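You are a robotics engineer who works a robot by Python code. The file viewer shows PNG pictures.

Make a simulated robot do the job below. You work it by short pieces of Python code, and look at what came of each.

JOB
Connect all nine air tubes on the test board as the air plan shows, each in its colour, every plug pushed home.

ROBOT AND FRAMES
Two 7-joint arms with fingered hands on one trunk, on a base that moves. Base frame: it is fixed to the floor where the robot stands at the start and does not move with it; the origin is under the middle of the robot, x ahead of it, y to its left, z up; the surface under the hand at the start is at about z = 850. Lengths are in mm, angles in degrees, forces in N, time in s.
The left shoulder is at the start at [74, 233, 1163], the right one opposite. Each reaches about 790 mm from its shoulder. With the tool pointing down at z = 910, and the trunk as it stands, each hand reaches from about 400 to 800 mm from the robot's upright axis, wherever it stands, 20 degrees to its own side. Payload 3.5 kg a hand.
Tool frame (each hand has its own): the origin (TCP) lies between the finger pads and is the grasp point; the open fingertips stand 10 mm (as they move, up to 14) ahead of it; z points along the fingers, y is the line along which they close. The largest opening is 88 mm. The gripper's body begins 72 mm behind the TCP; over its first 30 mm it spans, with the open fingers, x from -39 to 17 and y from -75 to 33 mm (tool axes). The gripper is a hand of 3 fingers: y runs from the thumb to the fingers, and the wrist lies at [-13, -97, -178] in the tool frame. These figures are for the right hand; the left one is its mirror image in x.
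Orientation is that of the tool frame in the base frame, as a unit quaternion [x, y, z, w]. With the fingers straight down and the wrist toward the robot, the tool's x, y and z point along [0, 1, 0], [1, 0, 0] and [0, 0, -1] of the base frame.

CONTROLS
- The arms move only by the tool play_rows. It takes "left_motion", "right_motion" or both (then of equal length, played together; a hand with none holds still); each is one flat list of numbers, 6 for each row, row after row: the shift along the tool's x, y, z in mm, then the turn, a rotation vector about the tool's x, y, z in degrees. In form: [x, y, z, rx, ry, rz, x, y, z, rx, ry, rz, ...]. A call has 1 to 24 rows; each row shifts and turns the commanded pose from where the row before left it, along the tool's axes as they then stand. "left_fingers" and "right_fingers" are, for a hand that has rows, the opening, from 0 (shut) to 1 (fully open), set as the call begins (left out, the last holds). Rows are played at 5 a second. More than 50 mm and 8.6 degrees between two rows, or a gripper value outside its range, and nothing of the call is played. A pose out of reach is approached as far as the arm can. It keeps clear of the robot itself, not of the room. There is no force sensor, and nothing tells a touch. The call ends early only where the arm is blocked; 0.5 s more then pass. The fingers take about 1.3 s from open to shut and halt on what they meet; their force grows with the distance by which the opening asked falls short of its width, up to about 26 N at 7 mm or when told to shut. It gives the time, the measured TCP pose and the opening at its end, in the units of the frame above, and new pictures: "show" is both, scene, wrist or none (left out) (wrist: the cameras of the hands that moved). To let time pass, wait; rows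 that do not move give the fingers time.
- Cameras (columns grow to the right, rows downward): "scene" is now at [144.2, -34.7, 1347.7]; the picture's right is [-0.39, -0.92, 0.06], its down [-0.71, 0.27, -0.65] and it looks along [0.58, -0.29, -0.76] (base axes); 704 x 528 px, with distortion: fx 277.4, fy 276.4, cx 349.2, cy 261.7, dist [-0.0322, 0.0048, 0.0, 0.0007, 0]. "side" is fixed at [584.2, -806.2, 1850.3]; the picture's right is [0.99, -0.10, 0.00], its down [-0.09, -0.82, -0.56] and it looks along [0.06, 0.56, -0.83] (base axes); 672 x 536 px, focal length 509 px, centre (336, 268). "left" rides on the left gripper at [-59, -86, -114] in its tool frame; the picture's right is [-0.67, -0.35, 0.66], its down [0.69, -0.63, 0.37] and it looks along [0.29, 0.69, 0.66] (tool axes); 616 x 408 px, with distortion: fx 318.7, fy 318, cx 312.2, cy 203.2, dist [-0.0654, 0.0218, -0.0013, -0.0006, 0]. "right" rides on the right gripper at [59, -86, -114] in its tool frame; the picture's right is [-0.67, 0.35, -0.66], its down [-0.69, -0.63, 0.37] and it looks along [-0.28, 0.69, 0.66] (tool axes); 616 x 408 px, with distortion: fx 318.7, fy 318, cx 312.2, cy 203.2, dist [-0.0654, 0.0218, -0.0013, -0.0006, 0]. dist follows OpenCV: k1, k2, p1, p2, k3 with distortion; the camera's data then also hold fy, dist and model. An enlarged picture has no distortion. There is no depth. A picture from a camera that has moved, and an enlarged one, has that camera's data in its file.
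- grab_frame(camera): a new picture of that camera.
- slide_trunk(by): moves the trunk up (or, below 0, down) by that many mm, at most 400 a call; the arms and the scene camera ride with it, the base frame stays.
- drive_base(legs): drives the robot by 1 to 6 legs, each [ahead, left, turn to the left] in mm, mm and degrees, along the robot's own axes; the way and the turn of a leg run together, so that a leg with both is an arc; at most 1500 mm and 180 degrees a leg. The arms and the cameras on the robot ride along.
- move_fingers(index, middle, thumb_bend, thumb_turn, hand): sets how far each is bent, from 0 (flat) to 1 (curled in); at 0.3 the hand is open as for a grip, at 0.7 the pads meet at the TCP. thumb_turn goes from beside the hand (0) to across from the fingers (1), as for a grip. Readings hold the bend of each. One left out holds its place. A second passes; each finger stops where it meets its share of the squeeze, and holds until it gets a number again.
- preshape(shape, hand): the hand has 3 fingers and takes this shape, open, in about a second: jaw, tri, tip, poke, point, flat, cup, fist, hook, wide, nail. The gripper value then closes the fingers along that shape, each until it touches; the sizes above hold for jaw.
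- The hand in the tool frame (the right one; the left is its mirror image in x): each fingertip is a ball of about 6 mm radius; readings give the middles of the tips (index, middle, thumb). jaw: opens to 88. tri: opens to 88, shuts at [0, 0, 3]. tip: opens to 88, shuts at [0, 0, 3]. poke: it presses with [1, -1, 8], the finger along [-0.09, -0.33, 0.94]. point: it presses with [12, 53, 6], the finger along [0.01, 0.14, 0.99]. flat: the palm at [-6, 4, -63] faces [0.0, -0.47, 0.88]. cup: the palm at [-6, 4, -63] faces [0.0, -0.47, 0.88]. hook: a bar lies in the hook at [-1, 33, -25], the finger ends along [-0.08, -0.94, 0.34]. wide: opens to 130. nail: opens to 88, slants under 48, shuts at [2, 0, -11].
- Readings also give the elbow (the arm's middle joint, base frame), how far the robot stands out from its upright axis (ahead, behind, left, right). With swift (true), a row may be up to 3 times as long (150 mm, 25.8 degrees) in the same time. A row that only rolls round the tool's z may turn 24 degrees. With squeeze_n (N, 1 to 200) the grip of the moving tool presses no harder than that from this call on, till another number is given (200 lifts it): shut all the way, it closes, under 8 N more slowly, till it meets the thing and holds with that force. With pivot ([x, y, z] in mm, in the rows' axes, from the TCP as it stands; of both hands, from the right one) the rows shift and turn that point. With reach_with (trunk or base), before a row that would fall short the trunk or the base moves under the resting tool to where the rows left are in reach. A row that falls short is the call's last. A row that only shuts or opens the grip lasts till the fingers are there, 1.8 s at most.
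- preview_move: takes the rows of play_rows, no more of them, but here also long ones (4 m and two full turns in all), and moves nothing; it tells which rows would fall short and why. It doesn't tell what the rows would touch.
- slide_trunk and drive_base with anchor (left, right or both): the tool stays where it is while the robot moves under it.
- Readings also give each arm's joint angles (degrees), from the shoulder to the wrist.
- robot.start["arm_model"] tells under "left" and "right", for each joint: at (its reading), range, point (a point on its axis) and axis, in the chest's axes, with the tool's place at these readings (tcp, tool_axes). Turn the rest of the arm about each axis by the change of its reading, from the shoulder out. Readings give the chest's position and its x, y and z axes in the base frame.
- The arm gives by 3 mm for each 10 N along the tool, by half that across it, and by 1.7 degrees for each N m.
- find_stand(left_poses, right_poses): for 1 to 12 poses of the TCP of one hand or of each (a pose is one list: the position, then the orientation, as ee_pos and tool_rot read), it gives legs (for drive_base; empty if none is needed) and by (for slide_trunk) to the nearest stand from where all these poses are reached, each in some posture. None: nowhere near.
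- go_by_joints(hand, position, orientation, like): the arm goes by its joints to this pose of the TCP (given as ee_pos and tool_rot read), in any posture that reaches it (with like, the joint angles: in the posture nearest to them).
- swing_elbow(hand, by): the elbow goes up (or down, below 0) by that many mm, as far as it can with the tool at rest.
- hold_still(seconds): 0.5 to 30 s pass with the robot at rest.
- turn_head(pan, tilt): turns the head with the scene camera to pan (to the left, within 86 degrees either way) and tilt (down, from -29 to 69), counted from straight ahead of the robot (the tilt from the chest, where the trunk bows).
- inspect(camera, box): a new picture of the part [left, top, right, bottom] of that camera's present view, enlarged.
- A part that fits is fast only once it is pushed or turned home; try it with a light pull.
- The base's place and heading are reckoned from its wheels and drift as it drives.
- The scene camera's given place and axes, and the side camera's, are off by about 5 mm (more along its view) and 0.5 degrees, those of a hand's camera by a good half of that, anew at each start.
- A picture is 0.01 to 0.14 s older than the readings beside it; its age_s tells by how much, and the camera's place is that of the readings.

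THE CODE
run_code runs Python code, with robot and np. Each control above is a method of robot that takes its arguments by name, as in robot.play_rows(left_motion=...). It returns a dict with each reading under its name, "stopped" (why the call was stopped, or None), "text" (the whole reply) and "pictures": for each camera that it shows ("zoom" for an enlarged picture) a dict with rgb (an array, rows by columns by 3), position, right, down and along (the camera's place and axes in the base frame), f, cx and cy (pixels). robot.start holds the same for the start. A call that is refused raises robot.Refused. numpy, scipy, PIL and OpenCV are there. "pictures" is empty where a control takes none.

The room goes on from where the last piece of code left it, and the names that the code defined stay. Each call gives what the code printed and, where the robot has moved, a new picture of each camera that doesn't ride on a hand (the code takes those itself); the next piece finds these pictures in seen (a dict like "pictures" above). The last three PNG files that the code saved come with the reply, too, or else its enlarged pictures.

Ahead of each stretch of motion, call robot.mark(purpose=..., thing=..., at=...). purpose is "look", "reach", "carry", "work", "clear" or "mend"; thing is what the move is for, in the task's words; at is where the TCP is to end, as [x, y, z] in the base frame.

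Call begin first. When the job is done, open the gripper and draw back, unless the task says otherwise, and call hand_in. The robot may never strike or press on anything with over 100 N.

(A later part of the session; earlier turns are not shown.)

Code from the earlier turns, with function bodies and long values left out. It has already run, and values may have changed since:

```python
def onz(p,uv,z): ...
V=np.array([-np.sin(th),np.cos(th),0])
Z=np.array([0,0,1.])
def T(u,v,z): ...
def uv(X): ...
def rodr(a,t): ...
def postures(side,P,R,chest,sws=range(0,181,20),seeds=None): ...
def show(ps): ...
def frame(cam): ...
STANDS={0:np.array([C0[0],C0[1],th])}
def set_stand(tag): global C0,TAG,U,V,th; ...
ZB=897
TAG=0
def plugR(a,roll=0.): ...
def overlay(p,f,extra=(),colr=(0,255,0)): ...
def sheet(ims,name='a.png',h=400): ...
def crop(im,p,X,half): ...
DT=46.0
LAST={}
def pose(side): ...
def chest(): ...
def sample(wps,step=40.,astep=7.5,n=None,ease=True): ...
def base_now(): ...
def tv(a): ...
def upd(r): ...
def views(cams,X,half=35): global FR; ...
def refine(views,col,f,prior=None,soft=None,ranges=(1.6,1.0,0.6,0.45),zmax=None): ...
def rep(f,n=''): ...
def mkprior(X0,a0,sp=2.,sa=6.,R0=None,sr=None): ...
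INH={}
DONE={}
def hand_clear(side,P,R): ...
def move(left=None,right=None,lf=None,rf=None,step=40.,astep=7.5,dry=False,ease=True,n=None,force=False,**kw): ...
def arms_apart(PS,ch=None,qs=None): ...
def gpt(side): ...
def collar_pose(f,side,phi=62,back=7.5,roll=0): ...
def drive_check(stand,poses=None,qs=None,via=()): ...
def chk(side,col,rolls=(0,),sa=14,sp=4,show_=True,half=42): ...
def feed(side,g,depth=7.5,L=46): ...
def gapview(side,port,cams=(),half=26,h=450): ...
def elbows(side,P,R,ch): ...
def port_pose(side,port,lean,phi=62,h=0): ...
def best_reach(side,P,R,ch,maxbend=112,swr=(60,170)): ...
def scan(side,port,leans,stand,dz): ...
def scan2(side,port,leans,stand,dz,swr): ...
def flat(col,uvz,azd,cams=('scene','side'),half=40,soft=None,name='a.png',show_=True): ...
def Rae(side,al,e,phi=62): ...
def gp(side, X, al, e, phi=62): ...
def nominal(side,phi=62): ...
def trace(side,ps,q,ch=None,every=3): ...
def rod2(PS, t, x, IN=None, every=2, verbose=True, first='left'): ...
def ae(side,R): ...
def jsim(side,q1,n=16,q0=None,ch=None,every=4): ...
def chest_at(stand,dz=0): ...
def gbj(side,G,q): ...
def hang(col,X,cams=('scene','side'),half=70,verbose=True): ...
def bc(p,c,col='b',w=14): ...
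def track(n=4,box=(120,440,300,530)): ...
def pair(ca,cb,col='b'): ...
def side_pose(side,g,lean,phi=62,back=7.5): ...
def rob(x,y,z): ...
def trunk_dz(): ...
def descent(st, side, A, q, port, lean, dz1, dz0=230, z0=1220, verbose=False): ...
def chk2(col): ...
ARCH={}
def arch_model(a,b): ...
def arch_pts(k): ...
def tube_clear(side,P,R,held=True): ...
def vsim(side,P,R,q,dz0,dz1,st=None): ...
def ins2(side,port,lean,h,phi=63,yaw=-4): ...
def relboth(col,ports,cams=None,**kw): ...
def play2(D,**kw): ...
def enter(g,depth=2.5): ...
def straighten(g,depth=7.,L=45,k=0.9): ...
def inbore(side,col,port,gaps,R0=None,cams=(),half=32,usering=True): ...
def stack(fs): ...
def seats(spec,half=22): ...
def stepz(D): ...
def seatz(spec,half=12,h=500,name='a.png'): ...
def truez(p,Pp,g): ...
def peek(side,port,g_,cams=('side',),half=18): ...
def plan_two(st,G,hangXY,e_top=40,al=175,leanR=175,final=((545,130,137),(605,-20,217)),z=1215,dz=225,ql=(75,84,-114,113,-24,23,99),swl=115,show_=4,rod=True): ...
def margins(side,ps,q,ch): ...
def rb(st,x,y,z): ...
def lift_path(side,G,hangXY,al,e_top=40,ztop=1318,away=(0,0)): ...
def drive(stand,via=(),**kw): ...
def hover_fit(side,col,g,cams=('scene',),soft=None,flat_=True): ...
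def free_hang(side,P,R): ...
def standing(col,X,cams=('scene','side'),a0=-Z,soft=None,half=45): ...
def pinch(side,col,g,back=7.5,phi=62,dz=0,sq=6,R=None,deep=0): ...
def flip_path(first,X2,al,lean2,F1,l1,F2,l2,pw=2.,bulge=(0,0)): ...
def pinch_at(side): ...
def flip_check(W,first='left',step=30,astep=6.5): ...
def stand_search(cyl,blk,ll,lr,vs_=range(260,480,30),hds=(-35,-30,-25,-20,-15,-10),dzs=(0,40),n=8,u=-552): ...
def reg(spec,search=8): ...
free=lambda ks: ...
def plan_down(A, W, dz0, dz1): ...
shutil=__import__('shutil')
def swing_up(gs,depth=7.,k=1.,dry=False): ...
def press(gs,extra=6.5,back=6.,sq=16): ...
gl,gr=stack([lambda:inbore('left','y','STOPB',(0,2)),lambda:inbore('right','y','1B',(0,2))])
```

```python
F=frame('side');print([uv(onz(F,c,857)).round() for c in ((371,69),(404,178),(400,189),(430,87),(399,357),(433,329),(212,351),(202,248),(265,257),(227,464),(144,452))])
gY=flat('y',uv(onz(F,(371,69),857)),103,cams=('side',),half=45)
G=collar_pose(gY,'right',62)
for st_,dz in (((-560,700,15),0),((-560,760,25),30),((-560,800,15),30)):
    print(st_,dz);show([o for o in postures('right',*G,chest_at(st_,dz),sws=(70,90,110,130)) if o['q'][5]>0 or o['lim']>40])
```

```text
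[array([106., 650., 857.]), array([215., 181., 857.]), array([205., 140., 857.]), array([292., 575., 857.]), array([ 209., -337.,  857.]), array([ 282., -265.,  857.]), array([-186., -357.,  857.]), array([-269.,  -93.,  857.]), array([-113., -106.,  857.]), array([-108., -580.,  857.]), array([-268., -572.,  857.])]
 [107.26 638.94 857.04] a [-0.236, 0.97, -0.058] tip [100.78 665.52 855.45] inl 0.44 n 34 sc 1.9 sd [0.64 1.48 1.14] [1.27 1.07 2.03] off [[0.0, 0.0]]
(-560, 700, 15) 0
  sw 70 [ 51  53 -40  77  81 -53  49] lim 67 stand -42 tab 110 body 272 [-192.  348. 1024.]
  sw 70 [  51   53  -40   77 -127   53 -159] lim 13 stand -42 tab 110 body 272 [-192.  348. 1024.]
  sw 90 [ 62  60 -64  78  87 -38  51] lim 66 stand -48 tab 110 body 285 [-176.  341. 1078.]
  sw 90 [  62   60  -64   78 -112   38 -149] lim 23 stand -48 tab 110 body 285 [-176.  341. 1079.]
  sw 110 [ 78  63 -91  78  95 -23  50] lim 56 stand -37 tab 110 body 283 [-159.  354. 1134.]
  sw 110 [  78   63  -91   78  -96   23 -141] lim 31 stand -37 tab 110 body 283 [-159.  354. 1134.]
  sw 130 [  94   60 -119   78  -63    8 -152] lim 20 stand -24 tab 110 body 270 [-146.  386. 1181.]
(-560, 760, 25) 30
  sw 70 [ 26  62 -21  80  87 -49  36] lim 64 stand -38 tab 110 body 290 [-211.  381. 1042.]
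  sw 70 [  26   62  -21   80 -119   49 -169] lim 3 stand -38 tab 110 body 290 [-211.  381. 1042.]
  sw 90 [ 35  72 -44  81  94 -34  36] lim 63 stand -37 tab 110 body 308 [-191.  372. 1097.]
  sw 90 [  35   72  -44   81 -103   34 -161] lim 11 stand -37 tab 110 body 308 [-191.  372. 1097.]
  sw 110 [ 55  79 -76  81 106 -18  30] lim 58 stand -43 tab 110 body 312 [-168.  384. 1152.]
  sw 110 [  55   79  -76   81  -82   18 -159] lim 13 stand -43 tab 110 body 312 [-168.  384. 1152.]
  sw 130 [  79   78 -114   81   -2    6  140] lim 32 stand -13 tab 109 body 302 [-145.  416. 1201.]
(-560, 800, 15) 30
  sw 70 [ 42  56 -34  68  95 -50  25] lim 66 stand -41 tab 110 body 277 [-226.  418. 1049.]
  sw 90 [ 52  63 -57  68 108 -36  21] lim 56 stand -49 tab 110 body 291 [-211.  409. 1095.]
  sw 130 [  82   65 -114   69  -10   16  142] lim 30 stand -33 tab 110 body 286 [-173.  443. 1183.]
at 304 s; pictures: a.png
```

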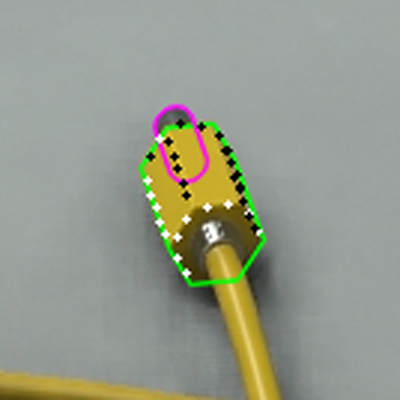

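```python
def retreat(WL,WR,dz,dry=False,op=0.25,step=26):
    PS=move(left=WL,right=WR,dry=True,step=step);INH['left']=nominal('left');INH['right']=nominal('right');z0=trunk_dz()
    for s_ in PS:
        tc=[tube_clear(s_,*p,held=False) for p in PS[s_]+sample([PS[s_][-1],(PS[s_][-1][0]+Z*dz,PS[s_][-1][1])],30)];print(s_,{k:[t[k][0] for t in tc[:4]]+[min(t[k][0] for t in tc[4:])] for k in tc[0] if min(t[k][0] for t in tc)<40})
        if dz: vsim(s_,*PS[s_][-1],margins(s_,PS[s_],LAST[s_+'_joint angles'],chest())[1],z0,z0+dz)
    if dry: return
    upd(robot.play_rows(left_motion=[0]*6,right_motion=[0]*6,left_fingers=op,right_fingers=op));move(left=WL,right=WR,step=step)
    if dz: upd(robot.slide_trunk(by=dz));print(uv(pose('left')[0]),uv(pose('right')[0]))
(PL,RL),(PR,RR)=pose('left'),pose('right')
WL=[(PL-RL[:,2]*24+Z*4,RL),gp('left',(5,325,1000),112,-90),gp('left',(10,320,1100),115,-85)]
WR=[(PR-RR[:,2]*18+Z*4,RR),gp('right',(-42,10,975),207,-90),gp('right',(-40,-20,1030),205,-90),gp('right',(-45,-25,1100),203,-90)]
retreat(WL,WR,110,dry=True)
```

```text
sim left rows 10 stand 58 table 35 board 12 lim 62 body 243 err 0.1 dq 4 (part 14) q [ 73.  55. -50.  82. -66.  75.  28.] sw 76
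sim right rows 10 stand 41 table 42 board 12 lim 65 body 265 err 0.2 dq 4 (part 14) q [ 66.  68. -48.  73. -56.  78.  14.] sw 79
arms apart 192
left {'1B': [12, 26, 30, 31, 34]}
vsim left stand 72 err 0.1 lim 62 [ 71.  48. -54.  68. -66.  81.  20.]
right {'P': [36, 49, 62, 74, 85], '1B': [12, 21, 26, 36, 48]}
vsim right stand 41 err 0.2 lim 59 [ 65.  60. -52.  61. -58.  83.   8.]
at 304 s; pictures: none, as the robot has not moved
```

```python
robot.mark(purpose='clear',thing='yellow tube 1B - STOP B',at=[float(v) for v in WR[-1][0]+Z*110])
retreat(WL,WR,110)
gY=flat('y',(-190,603),180,cams=('scene',),half=50);Yold=uv(gY['X'])
STY=(-575,880,-48);o=drive_check(STY,via=[(-578,480,-22)]);assert min(o['left'][0],o['right'][0])>35
robot.mark(purpose='reach',thing='yellow tube for 2B - LIFT A, first plug',at=[float(v) for v in collar_pose(gY,'left')[0]])
r=drive(STY,via=[(-578,480,-22)])
gY2=flat('y',Yold,180,cams=('scene',),half=60)
```

```text
sim left rows 10 stand 58 table 35 board 12 lim 62 body 243 err 0.1 dq 4 (part 14) q [ 73.  55. -50.  82. -66.  75.  28.] sw 76
sim right rows 10 stand 41 table 42 board 12 lim 65 body 265 err 0.2 dq 4 (part 14) q [ 66.  68. -48.  73. -56.  78.  14.] sw 79
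arms apart 192
left {'1B': [12, 26, 30, 31, 34]}
vsim left stand 72 err 0.1 lim 62 [ 71.  48. -54.  68. -66.  81.  20.]
right {'P': [36, 49, 62, 74, 85], '1B': [12, 21, 26, 36, 48]}
vsim right stand 41 err 0.2 lim 59 [ 65.  60. -52.  61. -58.  83.   8.]
left t 307.3 at [   9.41  310.54 1098.1 ] miss [-1.56 -0.08  1.32] 0.32 deg grip 23.1 q [ 72  56 -49  83 -66  75  29] elbow [-155.  691. 1157.]
right t 307.3 at [ -38.17  -20.06 1097.8 ] miss [-0.41 -1.24  0.26] 0.27 deg grip 21.6 q [ 66  69 -47  75 -56  77  15] elbow [-428. -152. 1163.]
[  11.71  310.76 1206.  ] [ -37.78  -19.99 1205.5 ]
 [-185.7   598.9   856.99] a [-0.997, 0.079, -0.022] tip [-213.01  601.07  856.39] inl 0.65 n 43 sc 4.9 sd [0.6  0.52 1.35] [1.81 1.05 1.52] off [[0.0, 0.0]]
drive [[-61.0, 105.0, -7.0], [-94.0, 177.0, -13.0], [-132.0, 151.0, -13.0]] stand/board/lowest {'left': (90, 280, 1201), 'right': (88, 282, 1188)}
STOPPED: stopped in leg 3: the robot was blocked (the scanner: something stands in the base's way); the commanded pose is now the measured one
t 317.6 base [-577.11  866.67  -47.15] L [-129.7   514.62 1207.6 ] R [-349.05  261.39 1206.9 ]
 [-188.86  600.81  857.  ] a [-0.998, 0.064, 0.003] tip [-216.21  602.56  857.07] inl 0.51 n 43 sc 3.2 sd [0.51 0.56 1.3 ] [1.62 0.85 1.76] off [[0.0, 0.0]]
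at 318 s; pictures: scene, side, a.png
```

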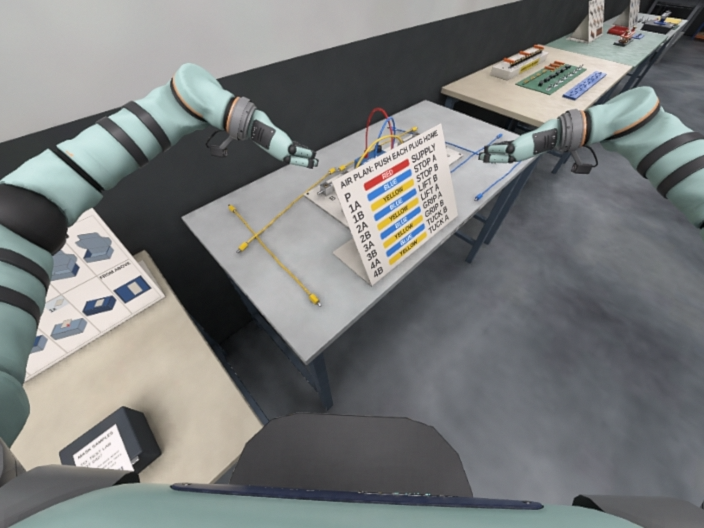

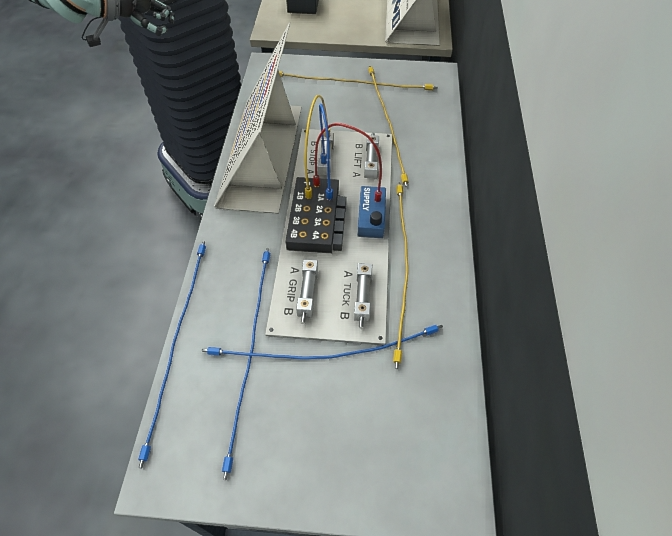

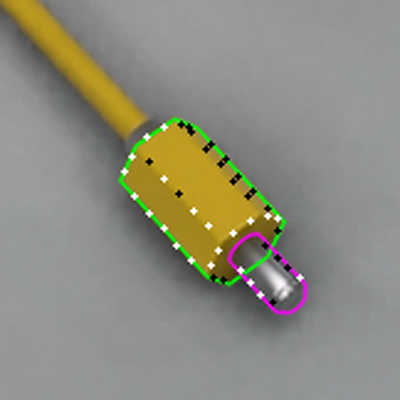

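```python
d_=gY2['X']-T(*Yold);STANDS[TAG]=STANDS[TAG]+np.r_[d_[:2],0];set_stand(TAG);st=tuple(base_now());hd=st[2];print(st)
G=collar_pose(gY2,'left',62);HX=(-222,590);LR=178;al=205+hd;GR=gp('right',(*HX,897),LR,-90);WAIT=(GR[0]-GR[1][:,2]*75-V*15,GR[1])
WL=[gp('left',(-140,570,1130),125,-50),gp('left',(-160,600,990),163,-10),(G[0]+Z*70,G[1]),(G[0]+Z*30,G[1])]
WR=[gp('right',(-340,380,1150),178,-90),gp('right',(-320,510,1030),178,-90),WAIT]
PS=move(left=WL,right=WR,dry=True,step=35);m,ql=margins('left',PS['left']+[G],LAST['left_joint angles'],chest());print(m,ql.round());m,qr=margins('right',PS['right'],LAST['right_joint angles'],chest());print(m,qr.round())
W1=lift_path('left',G,HX,al,e_top=38);m1,q1=margins('left',sample([G]+W1,35,8),ql,chest());print(m1,q1.round())
W=flip_path('left',(-190,580,897),al,LR,rb(st,590,130,1218),150+hd,rb(st,590,-130,1210),228+hd,pw=1.8,bulge=(-30,10))
print(margins('left',sample([W1[-1]]+W['left'],35,8),q1,chest()),margins('right',[GR]+sample([GR]+W['right'],35,8),qr,chest()),sep='\n')
```

```text
(np.float64(-573.9434423506301), np.float64(864.753803113981), np.float64(-47.15191924978531))
sim left rows 20 stand 90 table 29 board 213 lim 27 body 243 err 0.0 dq 12 (part 9) q [ 52.  43. -74.  69. -71.  44. 138.] sw 91
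sim right rows 20 stand 95 table 74 board 283 lim 39 body 184 err 0.2 dq 5 (part 14) q [ 39.  38. -66.  95. -74.  29.  30.] sw 72
arms apart 117
{'lim': 27, 'q6': 44, 'q6max': 75, 'stand': 90, 'body': 230, 'err': 0, 'elb': 63} [ 50.  39. -72.  63. -70.  45. 131.]
{'lim': 39, 'q6': 29, 'q6max': 82, 'stand': 95, 'body': 184, 'err': 0, 'elb': 66} [ 39.  38. -66.  95. -74.  29.  30.]
{'lim': 15, 'q6': 44, 'q6max': 88, 'stand': 89, 'body': 238, 'err': 0, 'elb': 67} [ 81.  54. -59.  84. -48.  88. 157.]
({'lim': 13, 'q6': 49, 'q6max': 87, 'stand': 112, 'body': 197, 'err': 0, 'elb': 83}, array([ 65.53,  56.55, -48.39,  82.62, -67.95,  54.78,  43.53]))
({'lim': 46, 'q6': 33, 'q6max': 81, 'stand': 66, 'body': 161, 'err': 0, 'elb': 63}, array([ 71.73,  49.63, -53.21,  63.4 , -61.46,  80.79,  12.72]))
at 318 s; pictures: none, as the robot has not moved
```

```python
move(left=WL,right=WR,step=35);gY3=hover_fit('left','y',gY2)
```

```text
left t 322.0 at [-168.91  594.94  876.3 ] miss [-0.94  0.36 -1.76] 0.19 deg grip 23.1 q [ 52  43 -73  70 -72  44 138] elbow [-115.  942. 1160.]
right t 322.0 at [-278.11  581.62  928.4 ] miss [ 1.36  1.4  -1.35] 0.27 deg grip 21.6 q [ 39  38 -66  95 -73  28  30] elbow [-706.  442. 1102.]
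 [-185.86  599.31  856.99] a [-0.998, 0.059, -0.004] tip [-213.21  600.92  856.88] inl 0.69 n 71 sc 15.8 sd [0.2  0.39 0.7 ] [1.18 0.73 1.12] off [[0.0, 0.0], [0.2, -0.3]]
at 322 s; pictures: scene, side, a.png
```

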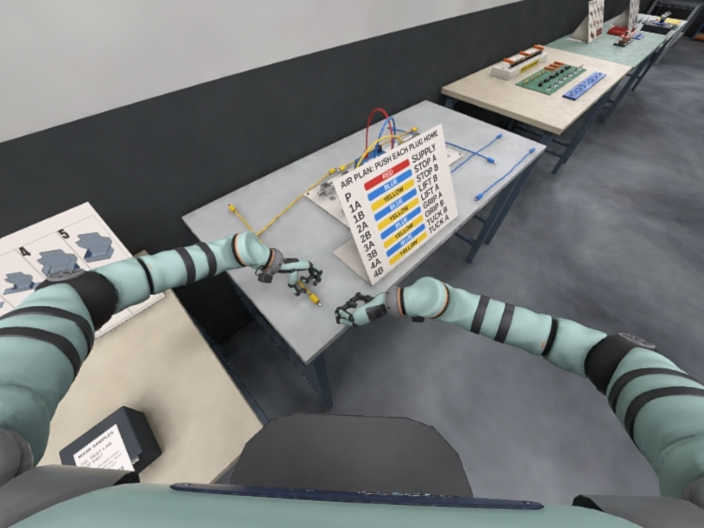

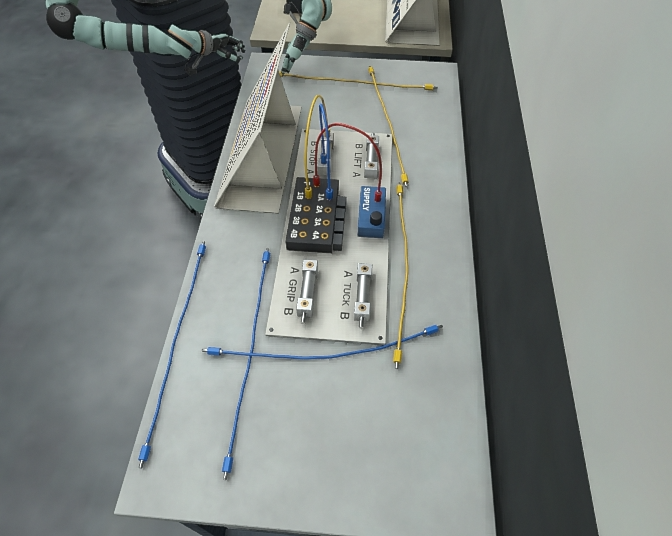

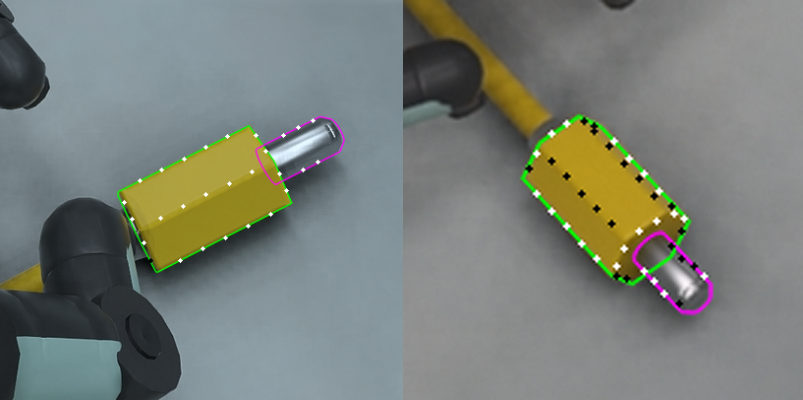

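```python
g2=pinch('left','y',gY3,dz=0.8)
assert 3<abs(LAST['left_fingertips'][0][1]-LAST['left_fingertips'][2][1])-10<8
W1=lift_path('left',pose('left'),HX,al,e_top=38,ztop=1314)
robot.mark(purpose='carry',thing='yellow tube for 2B - LIFT A, lifted by one end',at=[float(v) for v in W1[-1][0]])
move(left=W1[:4],step=22,squeeze_n=12)
g2=chk('left','y',(0,20,40))
```

```text
left t 323.3 at [-167.38  596.04  850.4 ] miss [0.74 0.66 1.42] 0.33 deg grip 23.1 q [ 49  40 -72  65 -71  44 134] elbow [-126.  935. 1144.]
[[-2.6, 4.9, -9.7], [8.5, -2.8, -43.7], [-2.3, -10.7, -10.8]]
 [-185.31  600.89  857.25] a [-0.994, 0.108, 0.005] tip [-212.55  603.86  857.38] inl 0.85 n 34 sc 12.4 sd [0.24 0.6  0.82] [2.26 1.66 0.94] off [[0.0, 0.0]]
  centre [-19.62  -3.82   2.08] phi 62.3 yaw -2.8 off-flat 29 tips in plug [[7.6, 2.8, -20.9], [-8.0, 3.1, -21.0]] inl 0.85 n 34
  tube at [-1.  -2.8 -7.7]
left t 329.4 at [-251.38  602.47 1214.8 ] miss [-2.41 -1.42  0.79] 0.31 deg grip 0.2 q [ 74  52 -64  83 -53  85 147] elbow [ -85.  919. 1285.]
 [-254.84  611.73 1235.54] a [-0.571, 0.389, 0.723] tip [-270.48  622.38 1255.36] inl 0.82 n 39 sc 8.5 sd [1.45 0.35 1.2 ] [2.16 1.05 1.33] off [[0.0, 0.0]]
  centre [-21.41  -7.38  -3.85] phi 75.1 yaw -8.6 off-flat -28 tips in plug [[5.4, -6.5, -20.5], [-1.9, 5.4, -21.0]] inl 0.82 n 39
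at 330 s; pictures: scene, side, a.png
```

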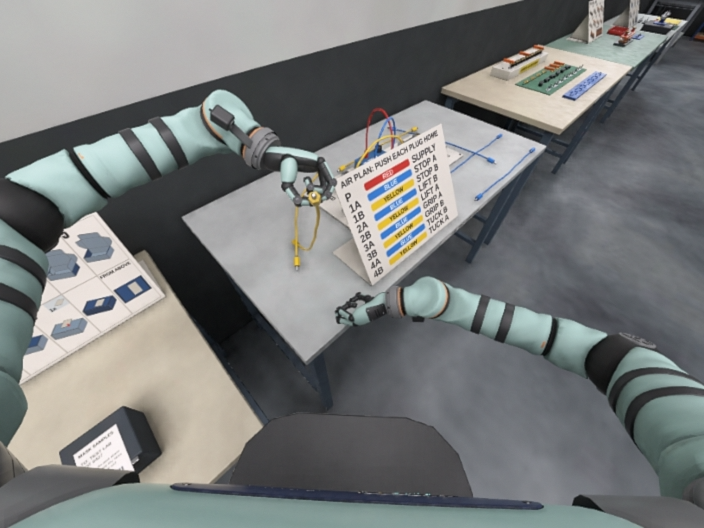

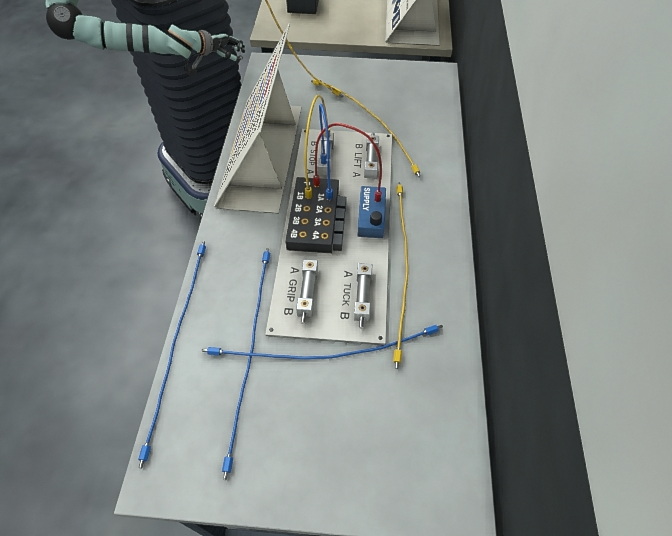

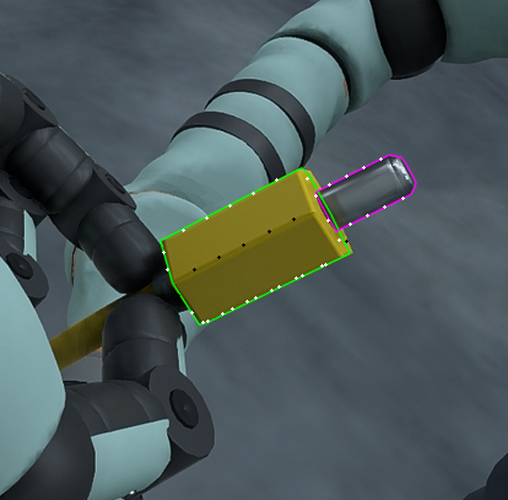

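```python
X=T(-20,550,870);vs=views(['scene','side','right'],X,110);sheet([crop(np.asarray(p['rgb']),p,X,110) for p in vs],'a.png',520)
```

```text
at 330 s; pictures: a.png
```

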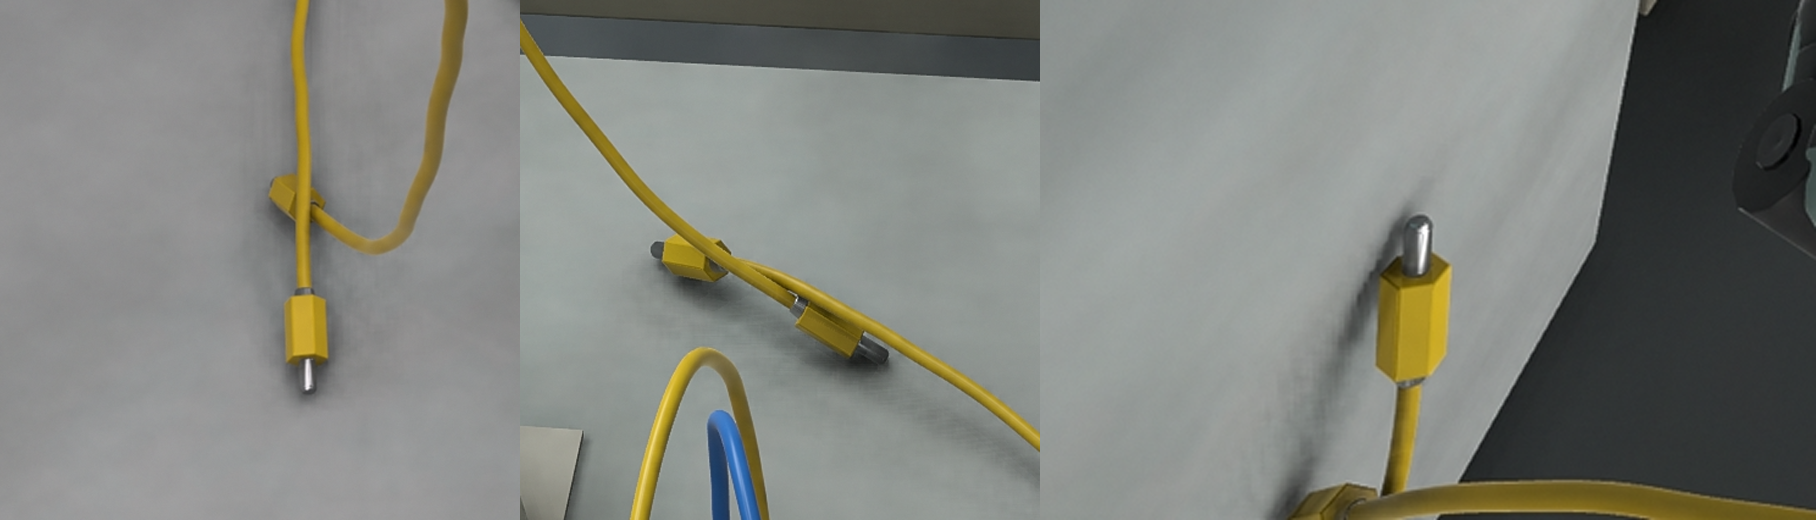

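```python
Pt,Rt=W1[-1];tip=free_hang('left',Pt,Rt);print(uv(tip));Pt=Pt+(T(-228,590,ZB-DT-4)-tip);print(uv(Pt))
m,q=margins('left',[(Pt,Rt)],LAST['left_joint angles'],chest());print(m)
move(left=[(Pt-Z*25,Rt)],step=12,ease=False);move(left=[(Pt,Rt)],step=5)
upd(robot.hold_still(seconds=1))
X=T(-120,570,870);vs=views(['scene','right'],X,110);sheet([crop(np.asarray(p['rgb']),p,X,110) for p in vs],'a.png',520)
```

```text
[-227.17  583.27  835.74]
[-269.73  612.59 1318.14]
{'lim': 14, 'q6': 87, 'q6max': 87, 'stand': 253, 'body': 268, 'err': 0, 'elb': 85}
left t 331.4 at [-269.82  612.46 1293.  ] miss [-0.12 -0.1  -0.14] 0.27 deg grip 0.2 q [ 78  55 -59  88 -48  85 157] elbow [ -82.  928. 1310.]
left t 333.4 at [-269.65  613.21 1317.3 ] miss [ 0.18  0.6  -0.84] 0.27 deg grip 0.2 q [ 81  55 -58  86 -48  87 159] elbow [ -86.  924. 1321.]
at 335 s; pictures: scene, side, a.png
```

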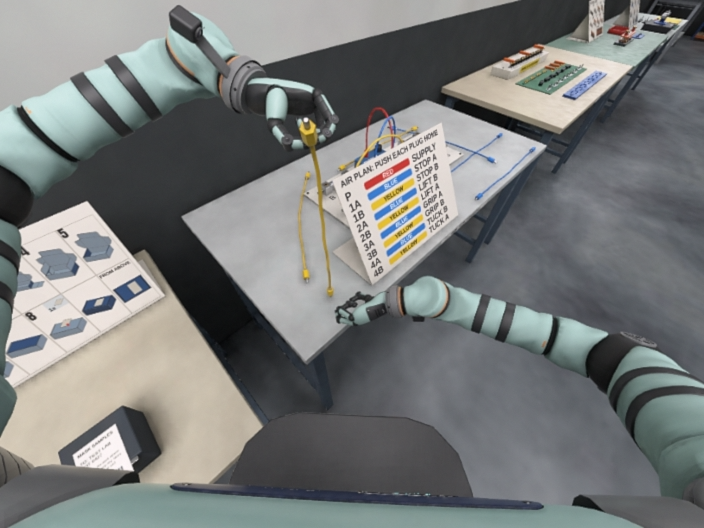

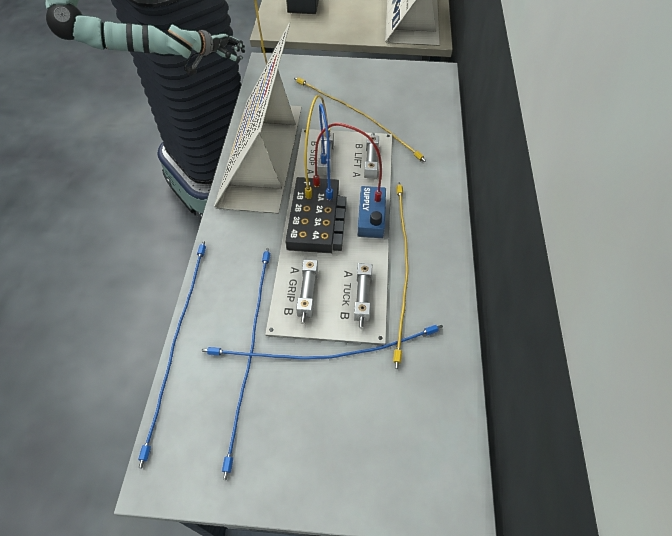

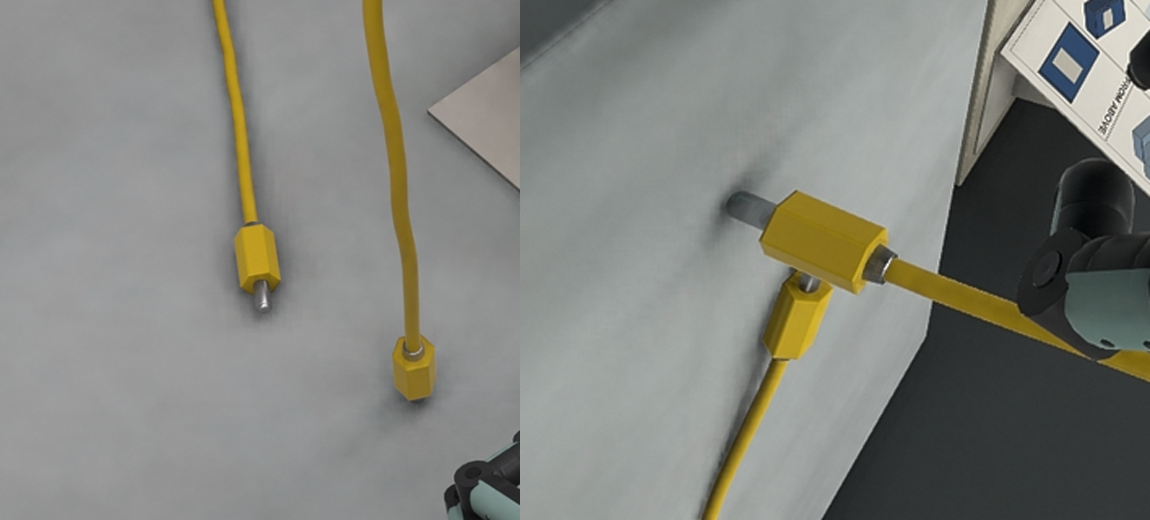

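```python
import inspect as _I, os, time
print(base_now(),st,hd,al,LR,trunk_dz(),uv(pose('left')[0]),uv(pose('right')[0]))
print(np.round(LAST['left_joint angles']),np.round(LAST['right_joint angles']))
Fs=frame('scene');Fr=frame('right');Fl=frame('left');Fd=frame('side')
X0=onz(Fs,(329,293),ZB-DT+25);print(uv(X0))
gS=standing('y',X0,cams=('right','scene'))
ims=[np.asarray(robot.grab_frame(camera=c)['pictures'][c]['rgb']) for c in ('scene','right','side')]
sheet(ims,'b.png',480)
```

```text
[-573.94  864.75  -47.15] (np.float64(-573.9434423506301), np.float64(864.753803113981), np.float64(-47.15191924978531)) -47.15191924978531 157.8480807502147 178 138.0 [-269.65  613.21 1317.1 ] [-278.14  581.21  928.7 ]
[ 81.  55. -58.  86. -48.  87. 159.] [ 40.  38. -66.  95. -74.  28.  31.]
[-208.31  566.57  874.37]
 [-208.79  562.78  875.95] a [0.065, -0.041, -0.997] tip [-207.    561.67  848.64] inl 0.48 n 73 sc 8.0 sd [1.13 0.21 0.39] [0.44 0.92 1.15] off [[0.0, 0.0], [-0.1, -1.6]]
at 335 s; pictures: a.png, b.png
```

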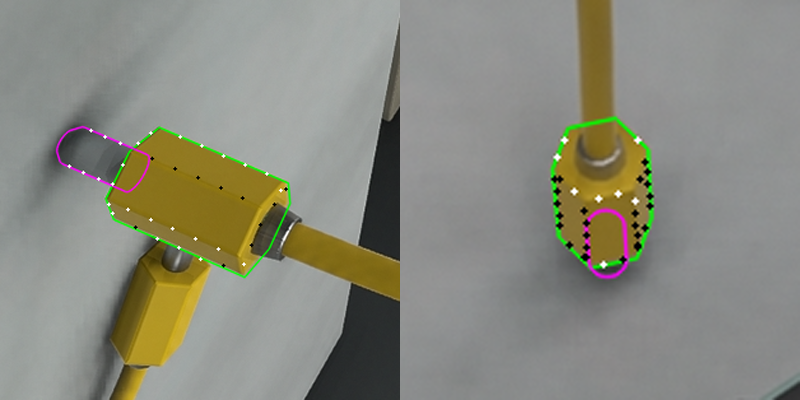

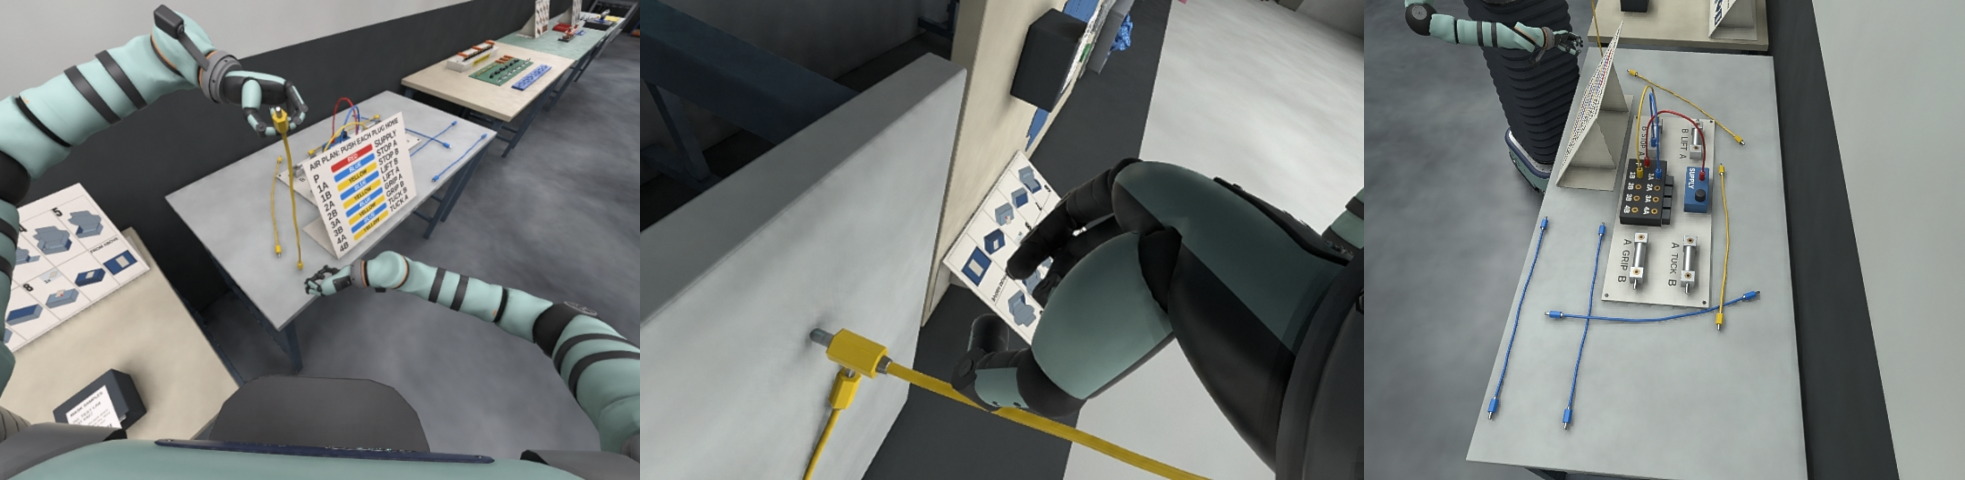

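```python
GR=side_pose('right',gS,176,58);print(uv(GR[0]),tv(GR[1][:,2]),hand_clear('right',*GR))
H=(GR[0]-GR[1][:,2]*22+Z*1,GR[1])
PS=move(right=[H],dry=True,step=25);print(margins('right',PS['right']+[GR],LAST['right_joint angles'],chest()))
X2=uv(GR[0]+GR[1]@gpt('right'));print(X2)
for F1,l1,F2,l2 in (((590,130,1218),150,(590,-130,1210),228),((560,130,1218),150,(560,-110,1210),225),((590,110,1218),145,(590,-110,1210),225)):
    W=flip_path('left',X2,al,176,rb(st,*F1),l1+hd,rb(st,*F2),l2+hd,pw=1.8,bulge=(-30,10))
    N=max(len(sample([pose('left')]+W['left'],30,6.5)),len(sample([GR]+W['right'],30,6.5)))
    PS={'left':sample([pose('left')]+W['left'],30,6.5,N),'right':sample([GR]+W['right'],30,6.5,N)}
    print(F1,F2,N,[ (s,margins(s,PS[s],LAST[s+'_joint angles'],chest())) for s in PS],arms_apart(PS))
```

```text
[-201.06  565.88  893.81] [ 0.88 -0.08 -0.47] board 215 (part 14) stand 58
sim right rows 4 stand 65 table 51 board 230 lim 50 body 178 err 0.3 dq 6 (part 14) q [ 43.  27. -65.  79. -72.  31.  24.] sw 68
({'lim': 45, 'q6': 29, 'q6max': 34, 'stand': 58, 'body': 168, 'err': 0, 'elb': 71}, array([ 43.49,  22.42, -63.22,  70.62, -70.89,  34.22,  18.7 ]))
[-210.13  563.61  896.39]
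(590, 130, 1218) (590, -130, 1210) 24 [('left', ({'lim': 10, 'q6': 48, 'q6max': 86, 'stand': 112, 'body': 190, 'err': 0, 'elb': 83}, array([ 66.26,  56.77, -49.1 ,  82.76, -67.44,  54.37,  43.89]))), ('right', ({'lim': 47, 'q6': 32, 'q6max': 81, 'stand': 59, 'body': 174, 'err': 0, 'elb': 63}, array([ 71.9 ,  49.95, -53.18,  63.48, -61.32,  81.02,  12.74])))] 155.17627943139402
(560, 130, 1218) (560, -110, 1210) 23 [('left', ({'lim': 10, 'q6': 46, 'q6max': 86, 'stand': 124, 'body': 184, 'err': 0, 'elb': 88}, array([ 63.73,  61.42, -48.79,  92.05, -67.36,  49.92,  49.3 ]))), ('right', ({'lim': 45, 'q6': 30, 'q6max': 68, 'stand': 59, 'body': 173, 'err': 0, 'elb': 73}, array([ 67.87,  54.36, -51.46,  79.09, -60.82,  67.87,  25.8 ])))] 152.54849374422227
(590, 110, 1218) (590, -110, 1210) 24 [('left', ({'lim': 11, 'q6': 53, 'q6max': 86, 'stand': 107, 'body': 196, 'err': 0, 'elb': 79}, array([ 67.78,  52.96, -48.93,  78.62, -67.14,  59.85,  38.03]))), ('right', ({'lim': 47, 'q6': 31, 'q6max': 73, 'stand': 59, 'body': 173, 'err': 0, 'elb': 68}, array([ 71.34,  49.58, -52.85,  68.02, -61.46,  73.25,  20.07])))] 151.89810098442493
at 335 s; pictures: none, as the robot has not moved
```

```python
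robot.mark(purpose='reach',thing='second plug of the yellow tube (2B to LIFT A)',at=[float(x) for x in GR[0]])
move(right=[H],step=25)
g=hover_fit('right','y',gS,cams=('scene',),flat_=False)
```

```text
right t 335.8 at [-220.42  567.85  904.6 ] miss [ 0.01  0.22 -0.57] 0.22 deg grip 21.6 q [ 43  28 -66  79 -73  30  26] elbow [-648.  461. 1093.]
 [-218.97  554.24  875.15] a [-0.026, -0.083, -0.996] tip [-219.67  551.96  847.85] inl 0.82 n 40 sc 16.0 sd [0.61 0.19 0.19] [0.57 1.17 0.84] off [[0.0, 0.0], [0.0, -0.0]]
at 337 s; pictures: scene, side, a.png
```

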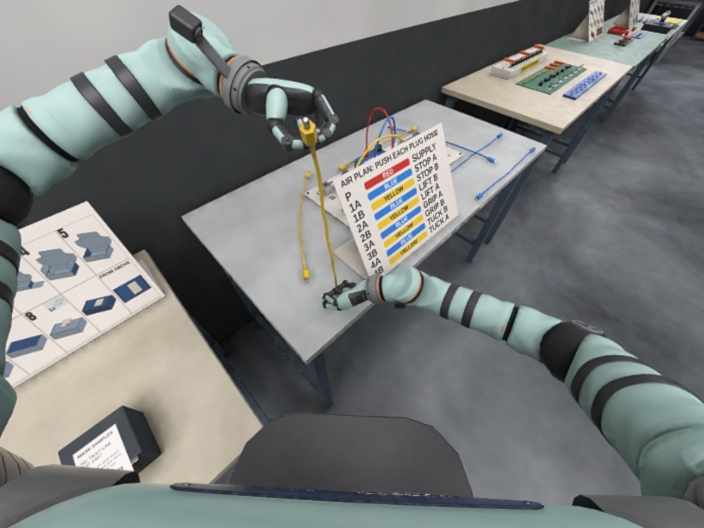

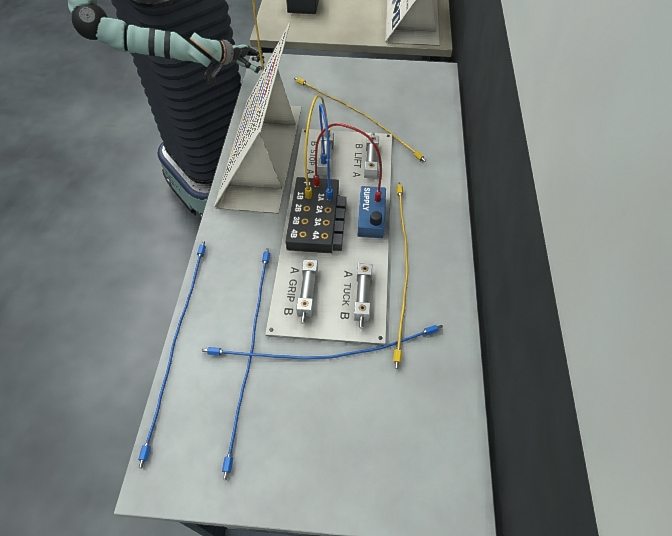

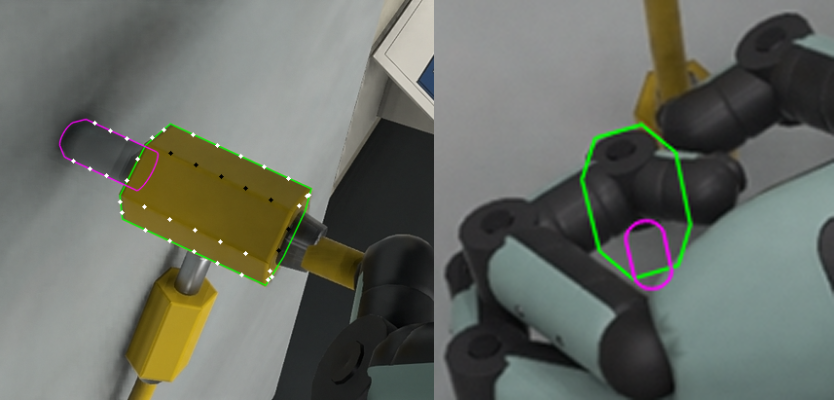

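```python
vs=views(['right','scene'],gS['X'],35)
print(uv(vs[0]['position']),uv(vs[1]['position']))
# slide along the hand camera's ray
c=vs[0]['position'];r=(g['X']-c);D=np.linalg.norm(r);r/=D;print(D,tv(r))
res=[]
for dd in (0,4,8,12,16):
    for rl in (0,20,40):
        X=g['X']+r*dd
        f=refine(vs[:1],'y',dict(X=X,R=plugR(gS['a'],0)@rodr(Z,np.radians(rl))),mkprior(X,gS['a'],1.0,6),[0],ranges=(2.2,1.2,0.6))
        res.append(f);print(dd,rl,end='');rep(f)
best=max(res,key=lambda f:f.get('score',0));rep(best)
ims=[crop(overlay(p,f),p,gS['X'],35) for f in (gS,best) for p in vs]
sheet(ims,'a.png',480)
```

```text
[-351.24  493.09  910.51] [-512.57  800.21 1488.15]
149.9450238617392 [ 0.88  0.41 -0.24]
0 0 [-217.79  553.94  877.08] a [-0.031, -0.109, -0.994] tip [-218.64  550.94  849.86] inl 0.80 n 30 sc 9.0 sd [1.37 0.38 0.21] [0.83 1.97 0.75] off [[0.0, 0.0]]
0 20 [-219.14  553.09  877.15] a [-0.056, -0.118, -0.991] tip [-220.68  549.86  849.98] inl 0.56 n 18 sc 3.9 sd [2.15 0.64 0.35] [3.61 2.15 4.85] off [[0.0, 0.0]]
0 40 [-217.61  554.    877.06] a [-0.032, -0.109, -0.994] tip [-218.48  551.01  849.83] inl 0.69 n 32 sc 9.1 sd [1.36 0.38 0.21] [2.08 0.45 0.75] off [[0.0, 0.0]]
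4 0 [-214.3   555.21  874.76] a [0.124, -0.039, -0.992] tip [-210.9   554.14  847.59] inl 0.68 n 25 sc 7.0 sd [1.83 0.49 0.39] [1.23 3.1  0.83] off [[0.0, 0.0]]
4 20 [-215.52  554.75  874.52] a [0.107, -0.052, -0.993] tip [-212.57  553.33  847.31] inl 0.47 n 15 sc 3.1 sd [2.69 0.76 0.99] [4.77 2.86 2.91] off [[0.0, 0.0]]
4 40 [-214.1   555.41  876.42] a [0.081, -0.056, -0.995] tip [-211.88  553.87  849.16] inl 0.63 n 30 sc 7.5 sd [1.53 0.42 0.34] [2.52 0.46 0.78] off [[0.0, 0.0]]
8 0 [-210.39  556.77  874.24] a [0.132, -0.029, -0.991] tip [-206.76  555.97  847.1 ] inl 0.64 n 25 sc 6.3 sd [1.67 0.47 0.4 ] [1.24 2.94 0.96] off [[0.0, 0.0]]
8 20 [-211.08  555.73  873.85] a [0.092, -0.019, -0.996] tip [-208.56  555.2   846.58] inl 0.90 n 10 sc 4.1 sd [2.54 0.66 0.82] [4.28 2.76 3.25] off [[0.0, 0.0]]
8 40 [-210.41  556.75  874.12] a [0.096, -0.047, -0.994] tip [-207.79  555.47  846.88] inl 0.63 n 30 sc 5.6 sd [2.   0.57 0.58] [3.97 0.57 0.89] off [[0.0, 0.0]]
12 0 [-207.51  557.98  873.44] a [0.07, -0.055, -0.996] tip [-205.58  556.47  846.15] inl 0.73 n 30 sc 9.5 sd [1.88 0.52 0.57] [1.62 3.43 0.93] off [[0.0, 0.0]]
12 20 [-207.86  557.78  871.48] a [0.123, -0.035, -0.992] tip [-204.48  556.83  844.31] inl 0.82 n 17 sc 5.0 sd [2.21 0.81 0.53] [2.99 3.35 4.77] off [[0.0, 0.0]]
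12 40 [-207.51  557.98  873.44] a [0.072, -0.054, -0.996] tip [-205.54  556.5   846.15] inl 0.73 n 30 sc 9.6 sd [1.88 0.52 0.57] [3.78 0.42 0.94] off [[0.0, 0.0]]
16 0 [-205.38  558.86  871.82] a [0.056, -0.062, -0.997] tip [-203.84  557.17  844.51] inl 0.72 n 29 sc 9.6 sd [2.04 0.56 0.58] [1.85 3.74 0.89] off [[0.0, 0.0]]
16 20 [-204.27  559.65  872.12] a [0.008, -0.095, -0.995] tip [-204.05  557.04  844.84] inl 0.92 n 24 sc 9.2 sd [1.92 0.5  0.34] [3.51 0.82 1.15] off [[0.0, 0.0]]
16 40 [-205.39  558.92  872.61] a [0.047, -0.066, -0.997] tip [-204.09  557.11  845.31] inl 0.76 n 29 sc 9.3 sd [1.96 0.53 0.57] [3.93 0.41 0.91] off [[0.0, 0.0]]
 [-205.38  558.86  871.82] a [0.056, -0.062, -0.997] tip [-203.84  557.17  844.51] inl 0.72 n 29 sc 9.6 sd [2.04 0.56 0.58] [1.85 3.74 0.89] off [[0.0, 0.0]]
at 341 s; pictures: a.png
```

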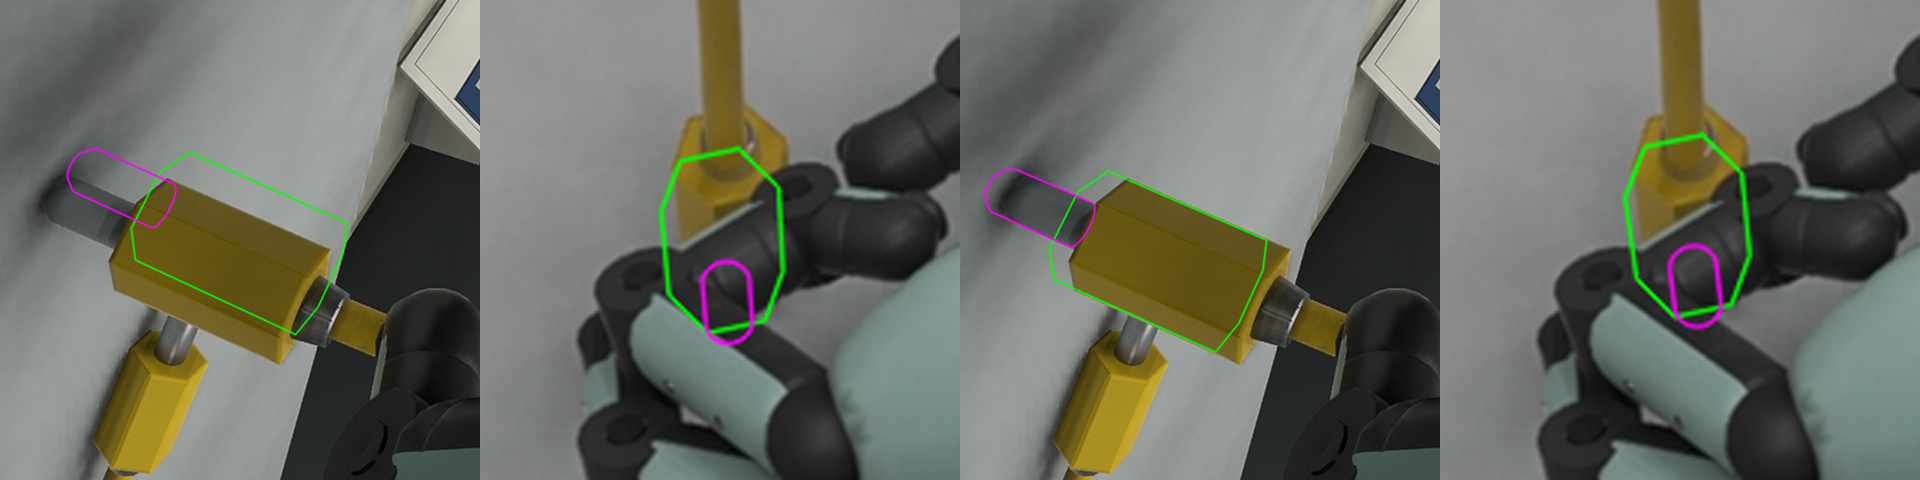

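```python
ims=[];ims2=[]
for i in range(5):
    vs=views(['right','scene'],gS['X'],35)
    ims.append(crop(overlay(vs[0],gS),vs[0],gS['X'],35));ims2.append(crop(overlay(vs[1],gS),vs[1],gS['X'],35))
sheet(ims,'a.png',380);sheet(ims2,'b.png',380)
r=robot.grab_frame(camera='right');print(r['text'][:600]); print(uv(pose('left')[0]),trunk_dz())
```

```text
taken
[-269.49  613.44 1317.2 ] 138.0
at 346 s; pictures: a.png, b.png
```

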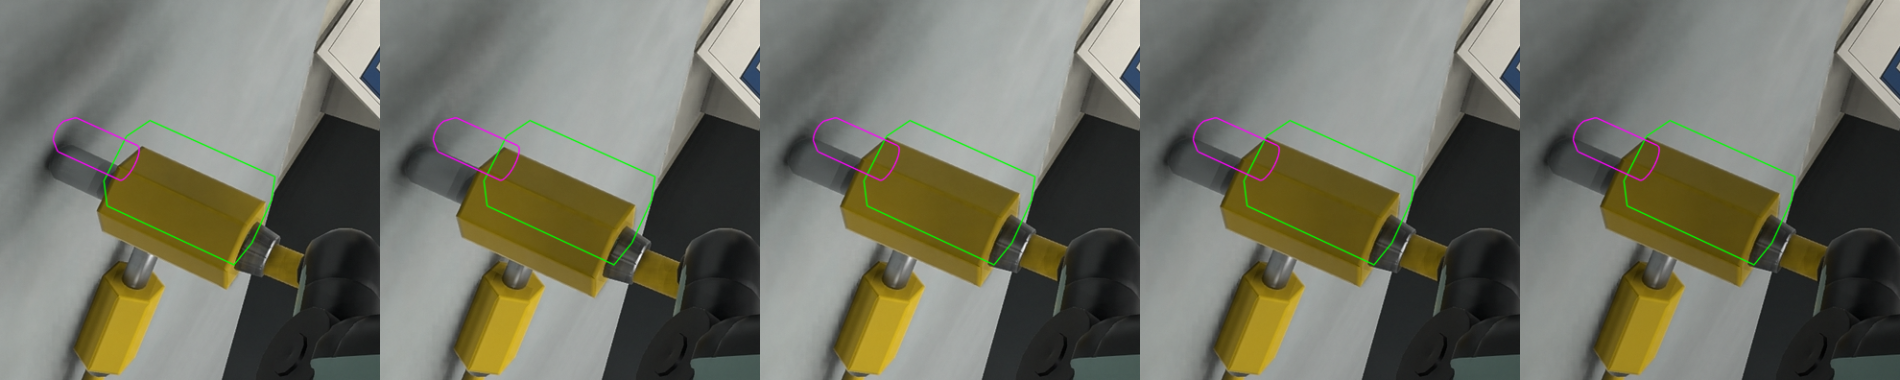

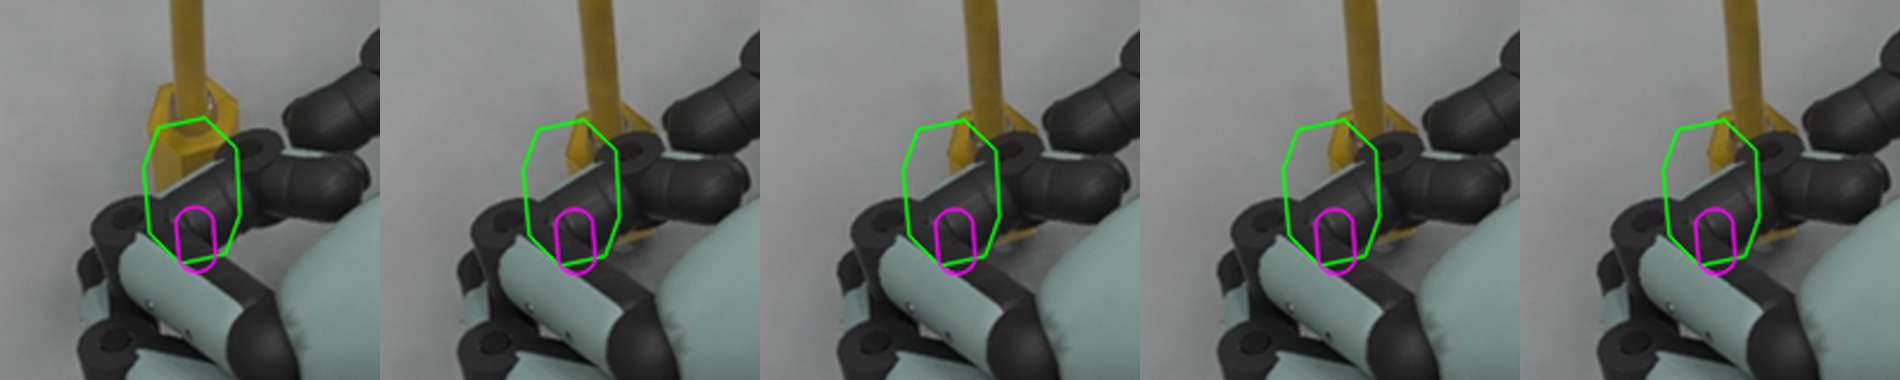

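```python
P,R=pose('left');robot.mark(purpose='mend',thing='yellow tube: stand the swaying plug on its tip',at=[float(x) for x in P-Z*4])
play2({'left':[-Z*2,-Z*2,Z*0]})
ims=[];ims2=[]
for i in range(3):
    vs=views(['right','scene'],gS['X'],35)
    ims.append(crop(overlay(vs[0],gS),vs[0],gS['X'],35));ims2.append(crop(overlay(vs[1],gS),vs[1],gS['X'],35))
sheet(ims+ims2,'a.png',320)
```

```text
t 346.8 left asked [ 0.  0. -4.] went [ 0.8 -0.1 -4.7] [[-3.3, 4.0, -9.9], [-0.9, -9.8, -10.6]]
at 347 s; pictures: scene, side, a.png
```

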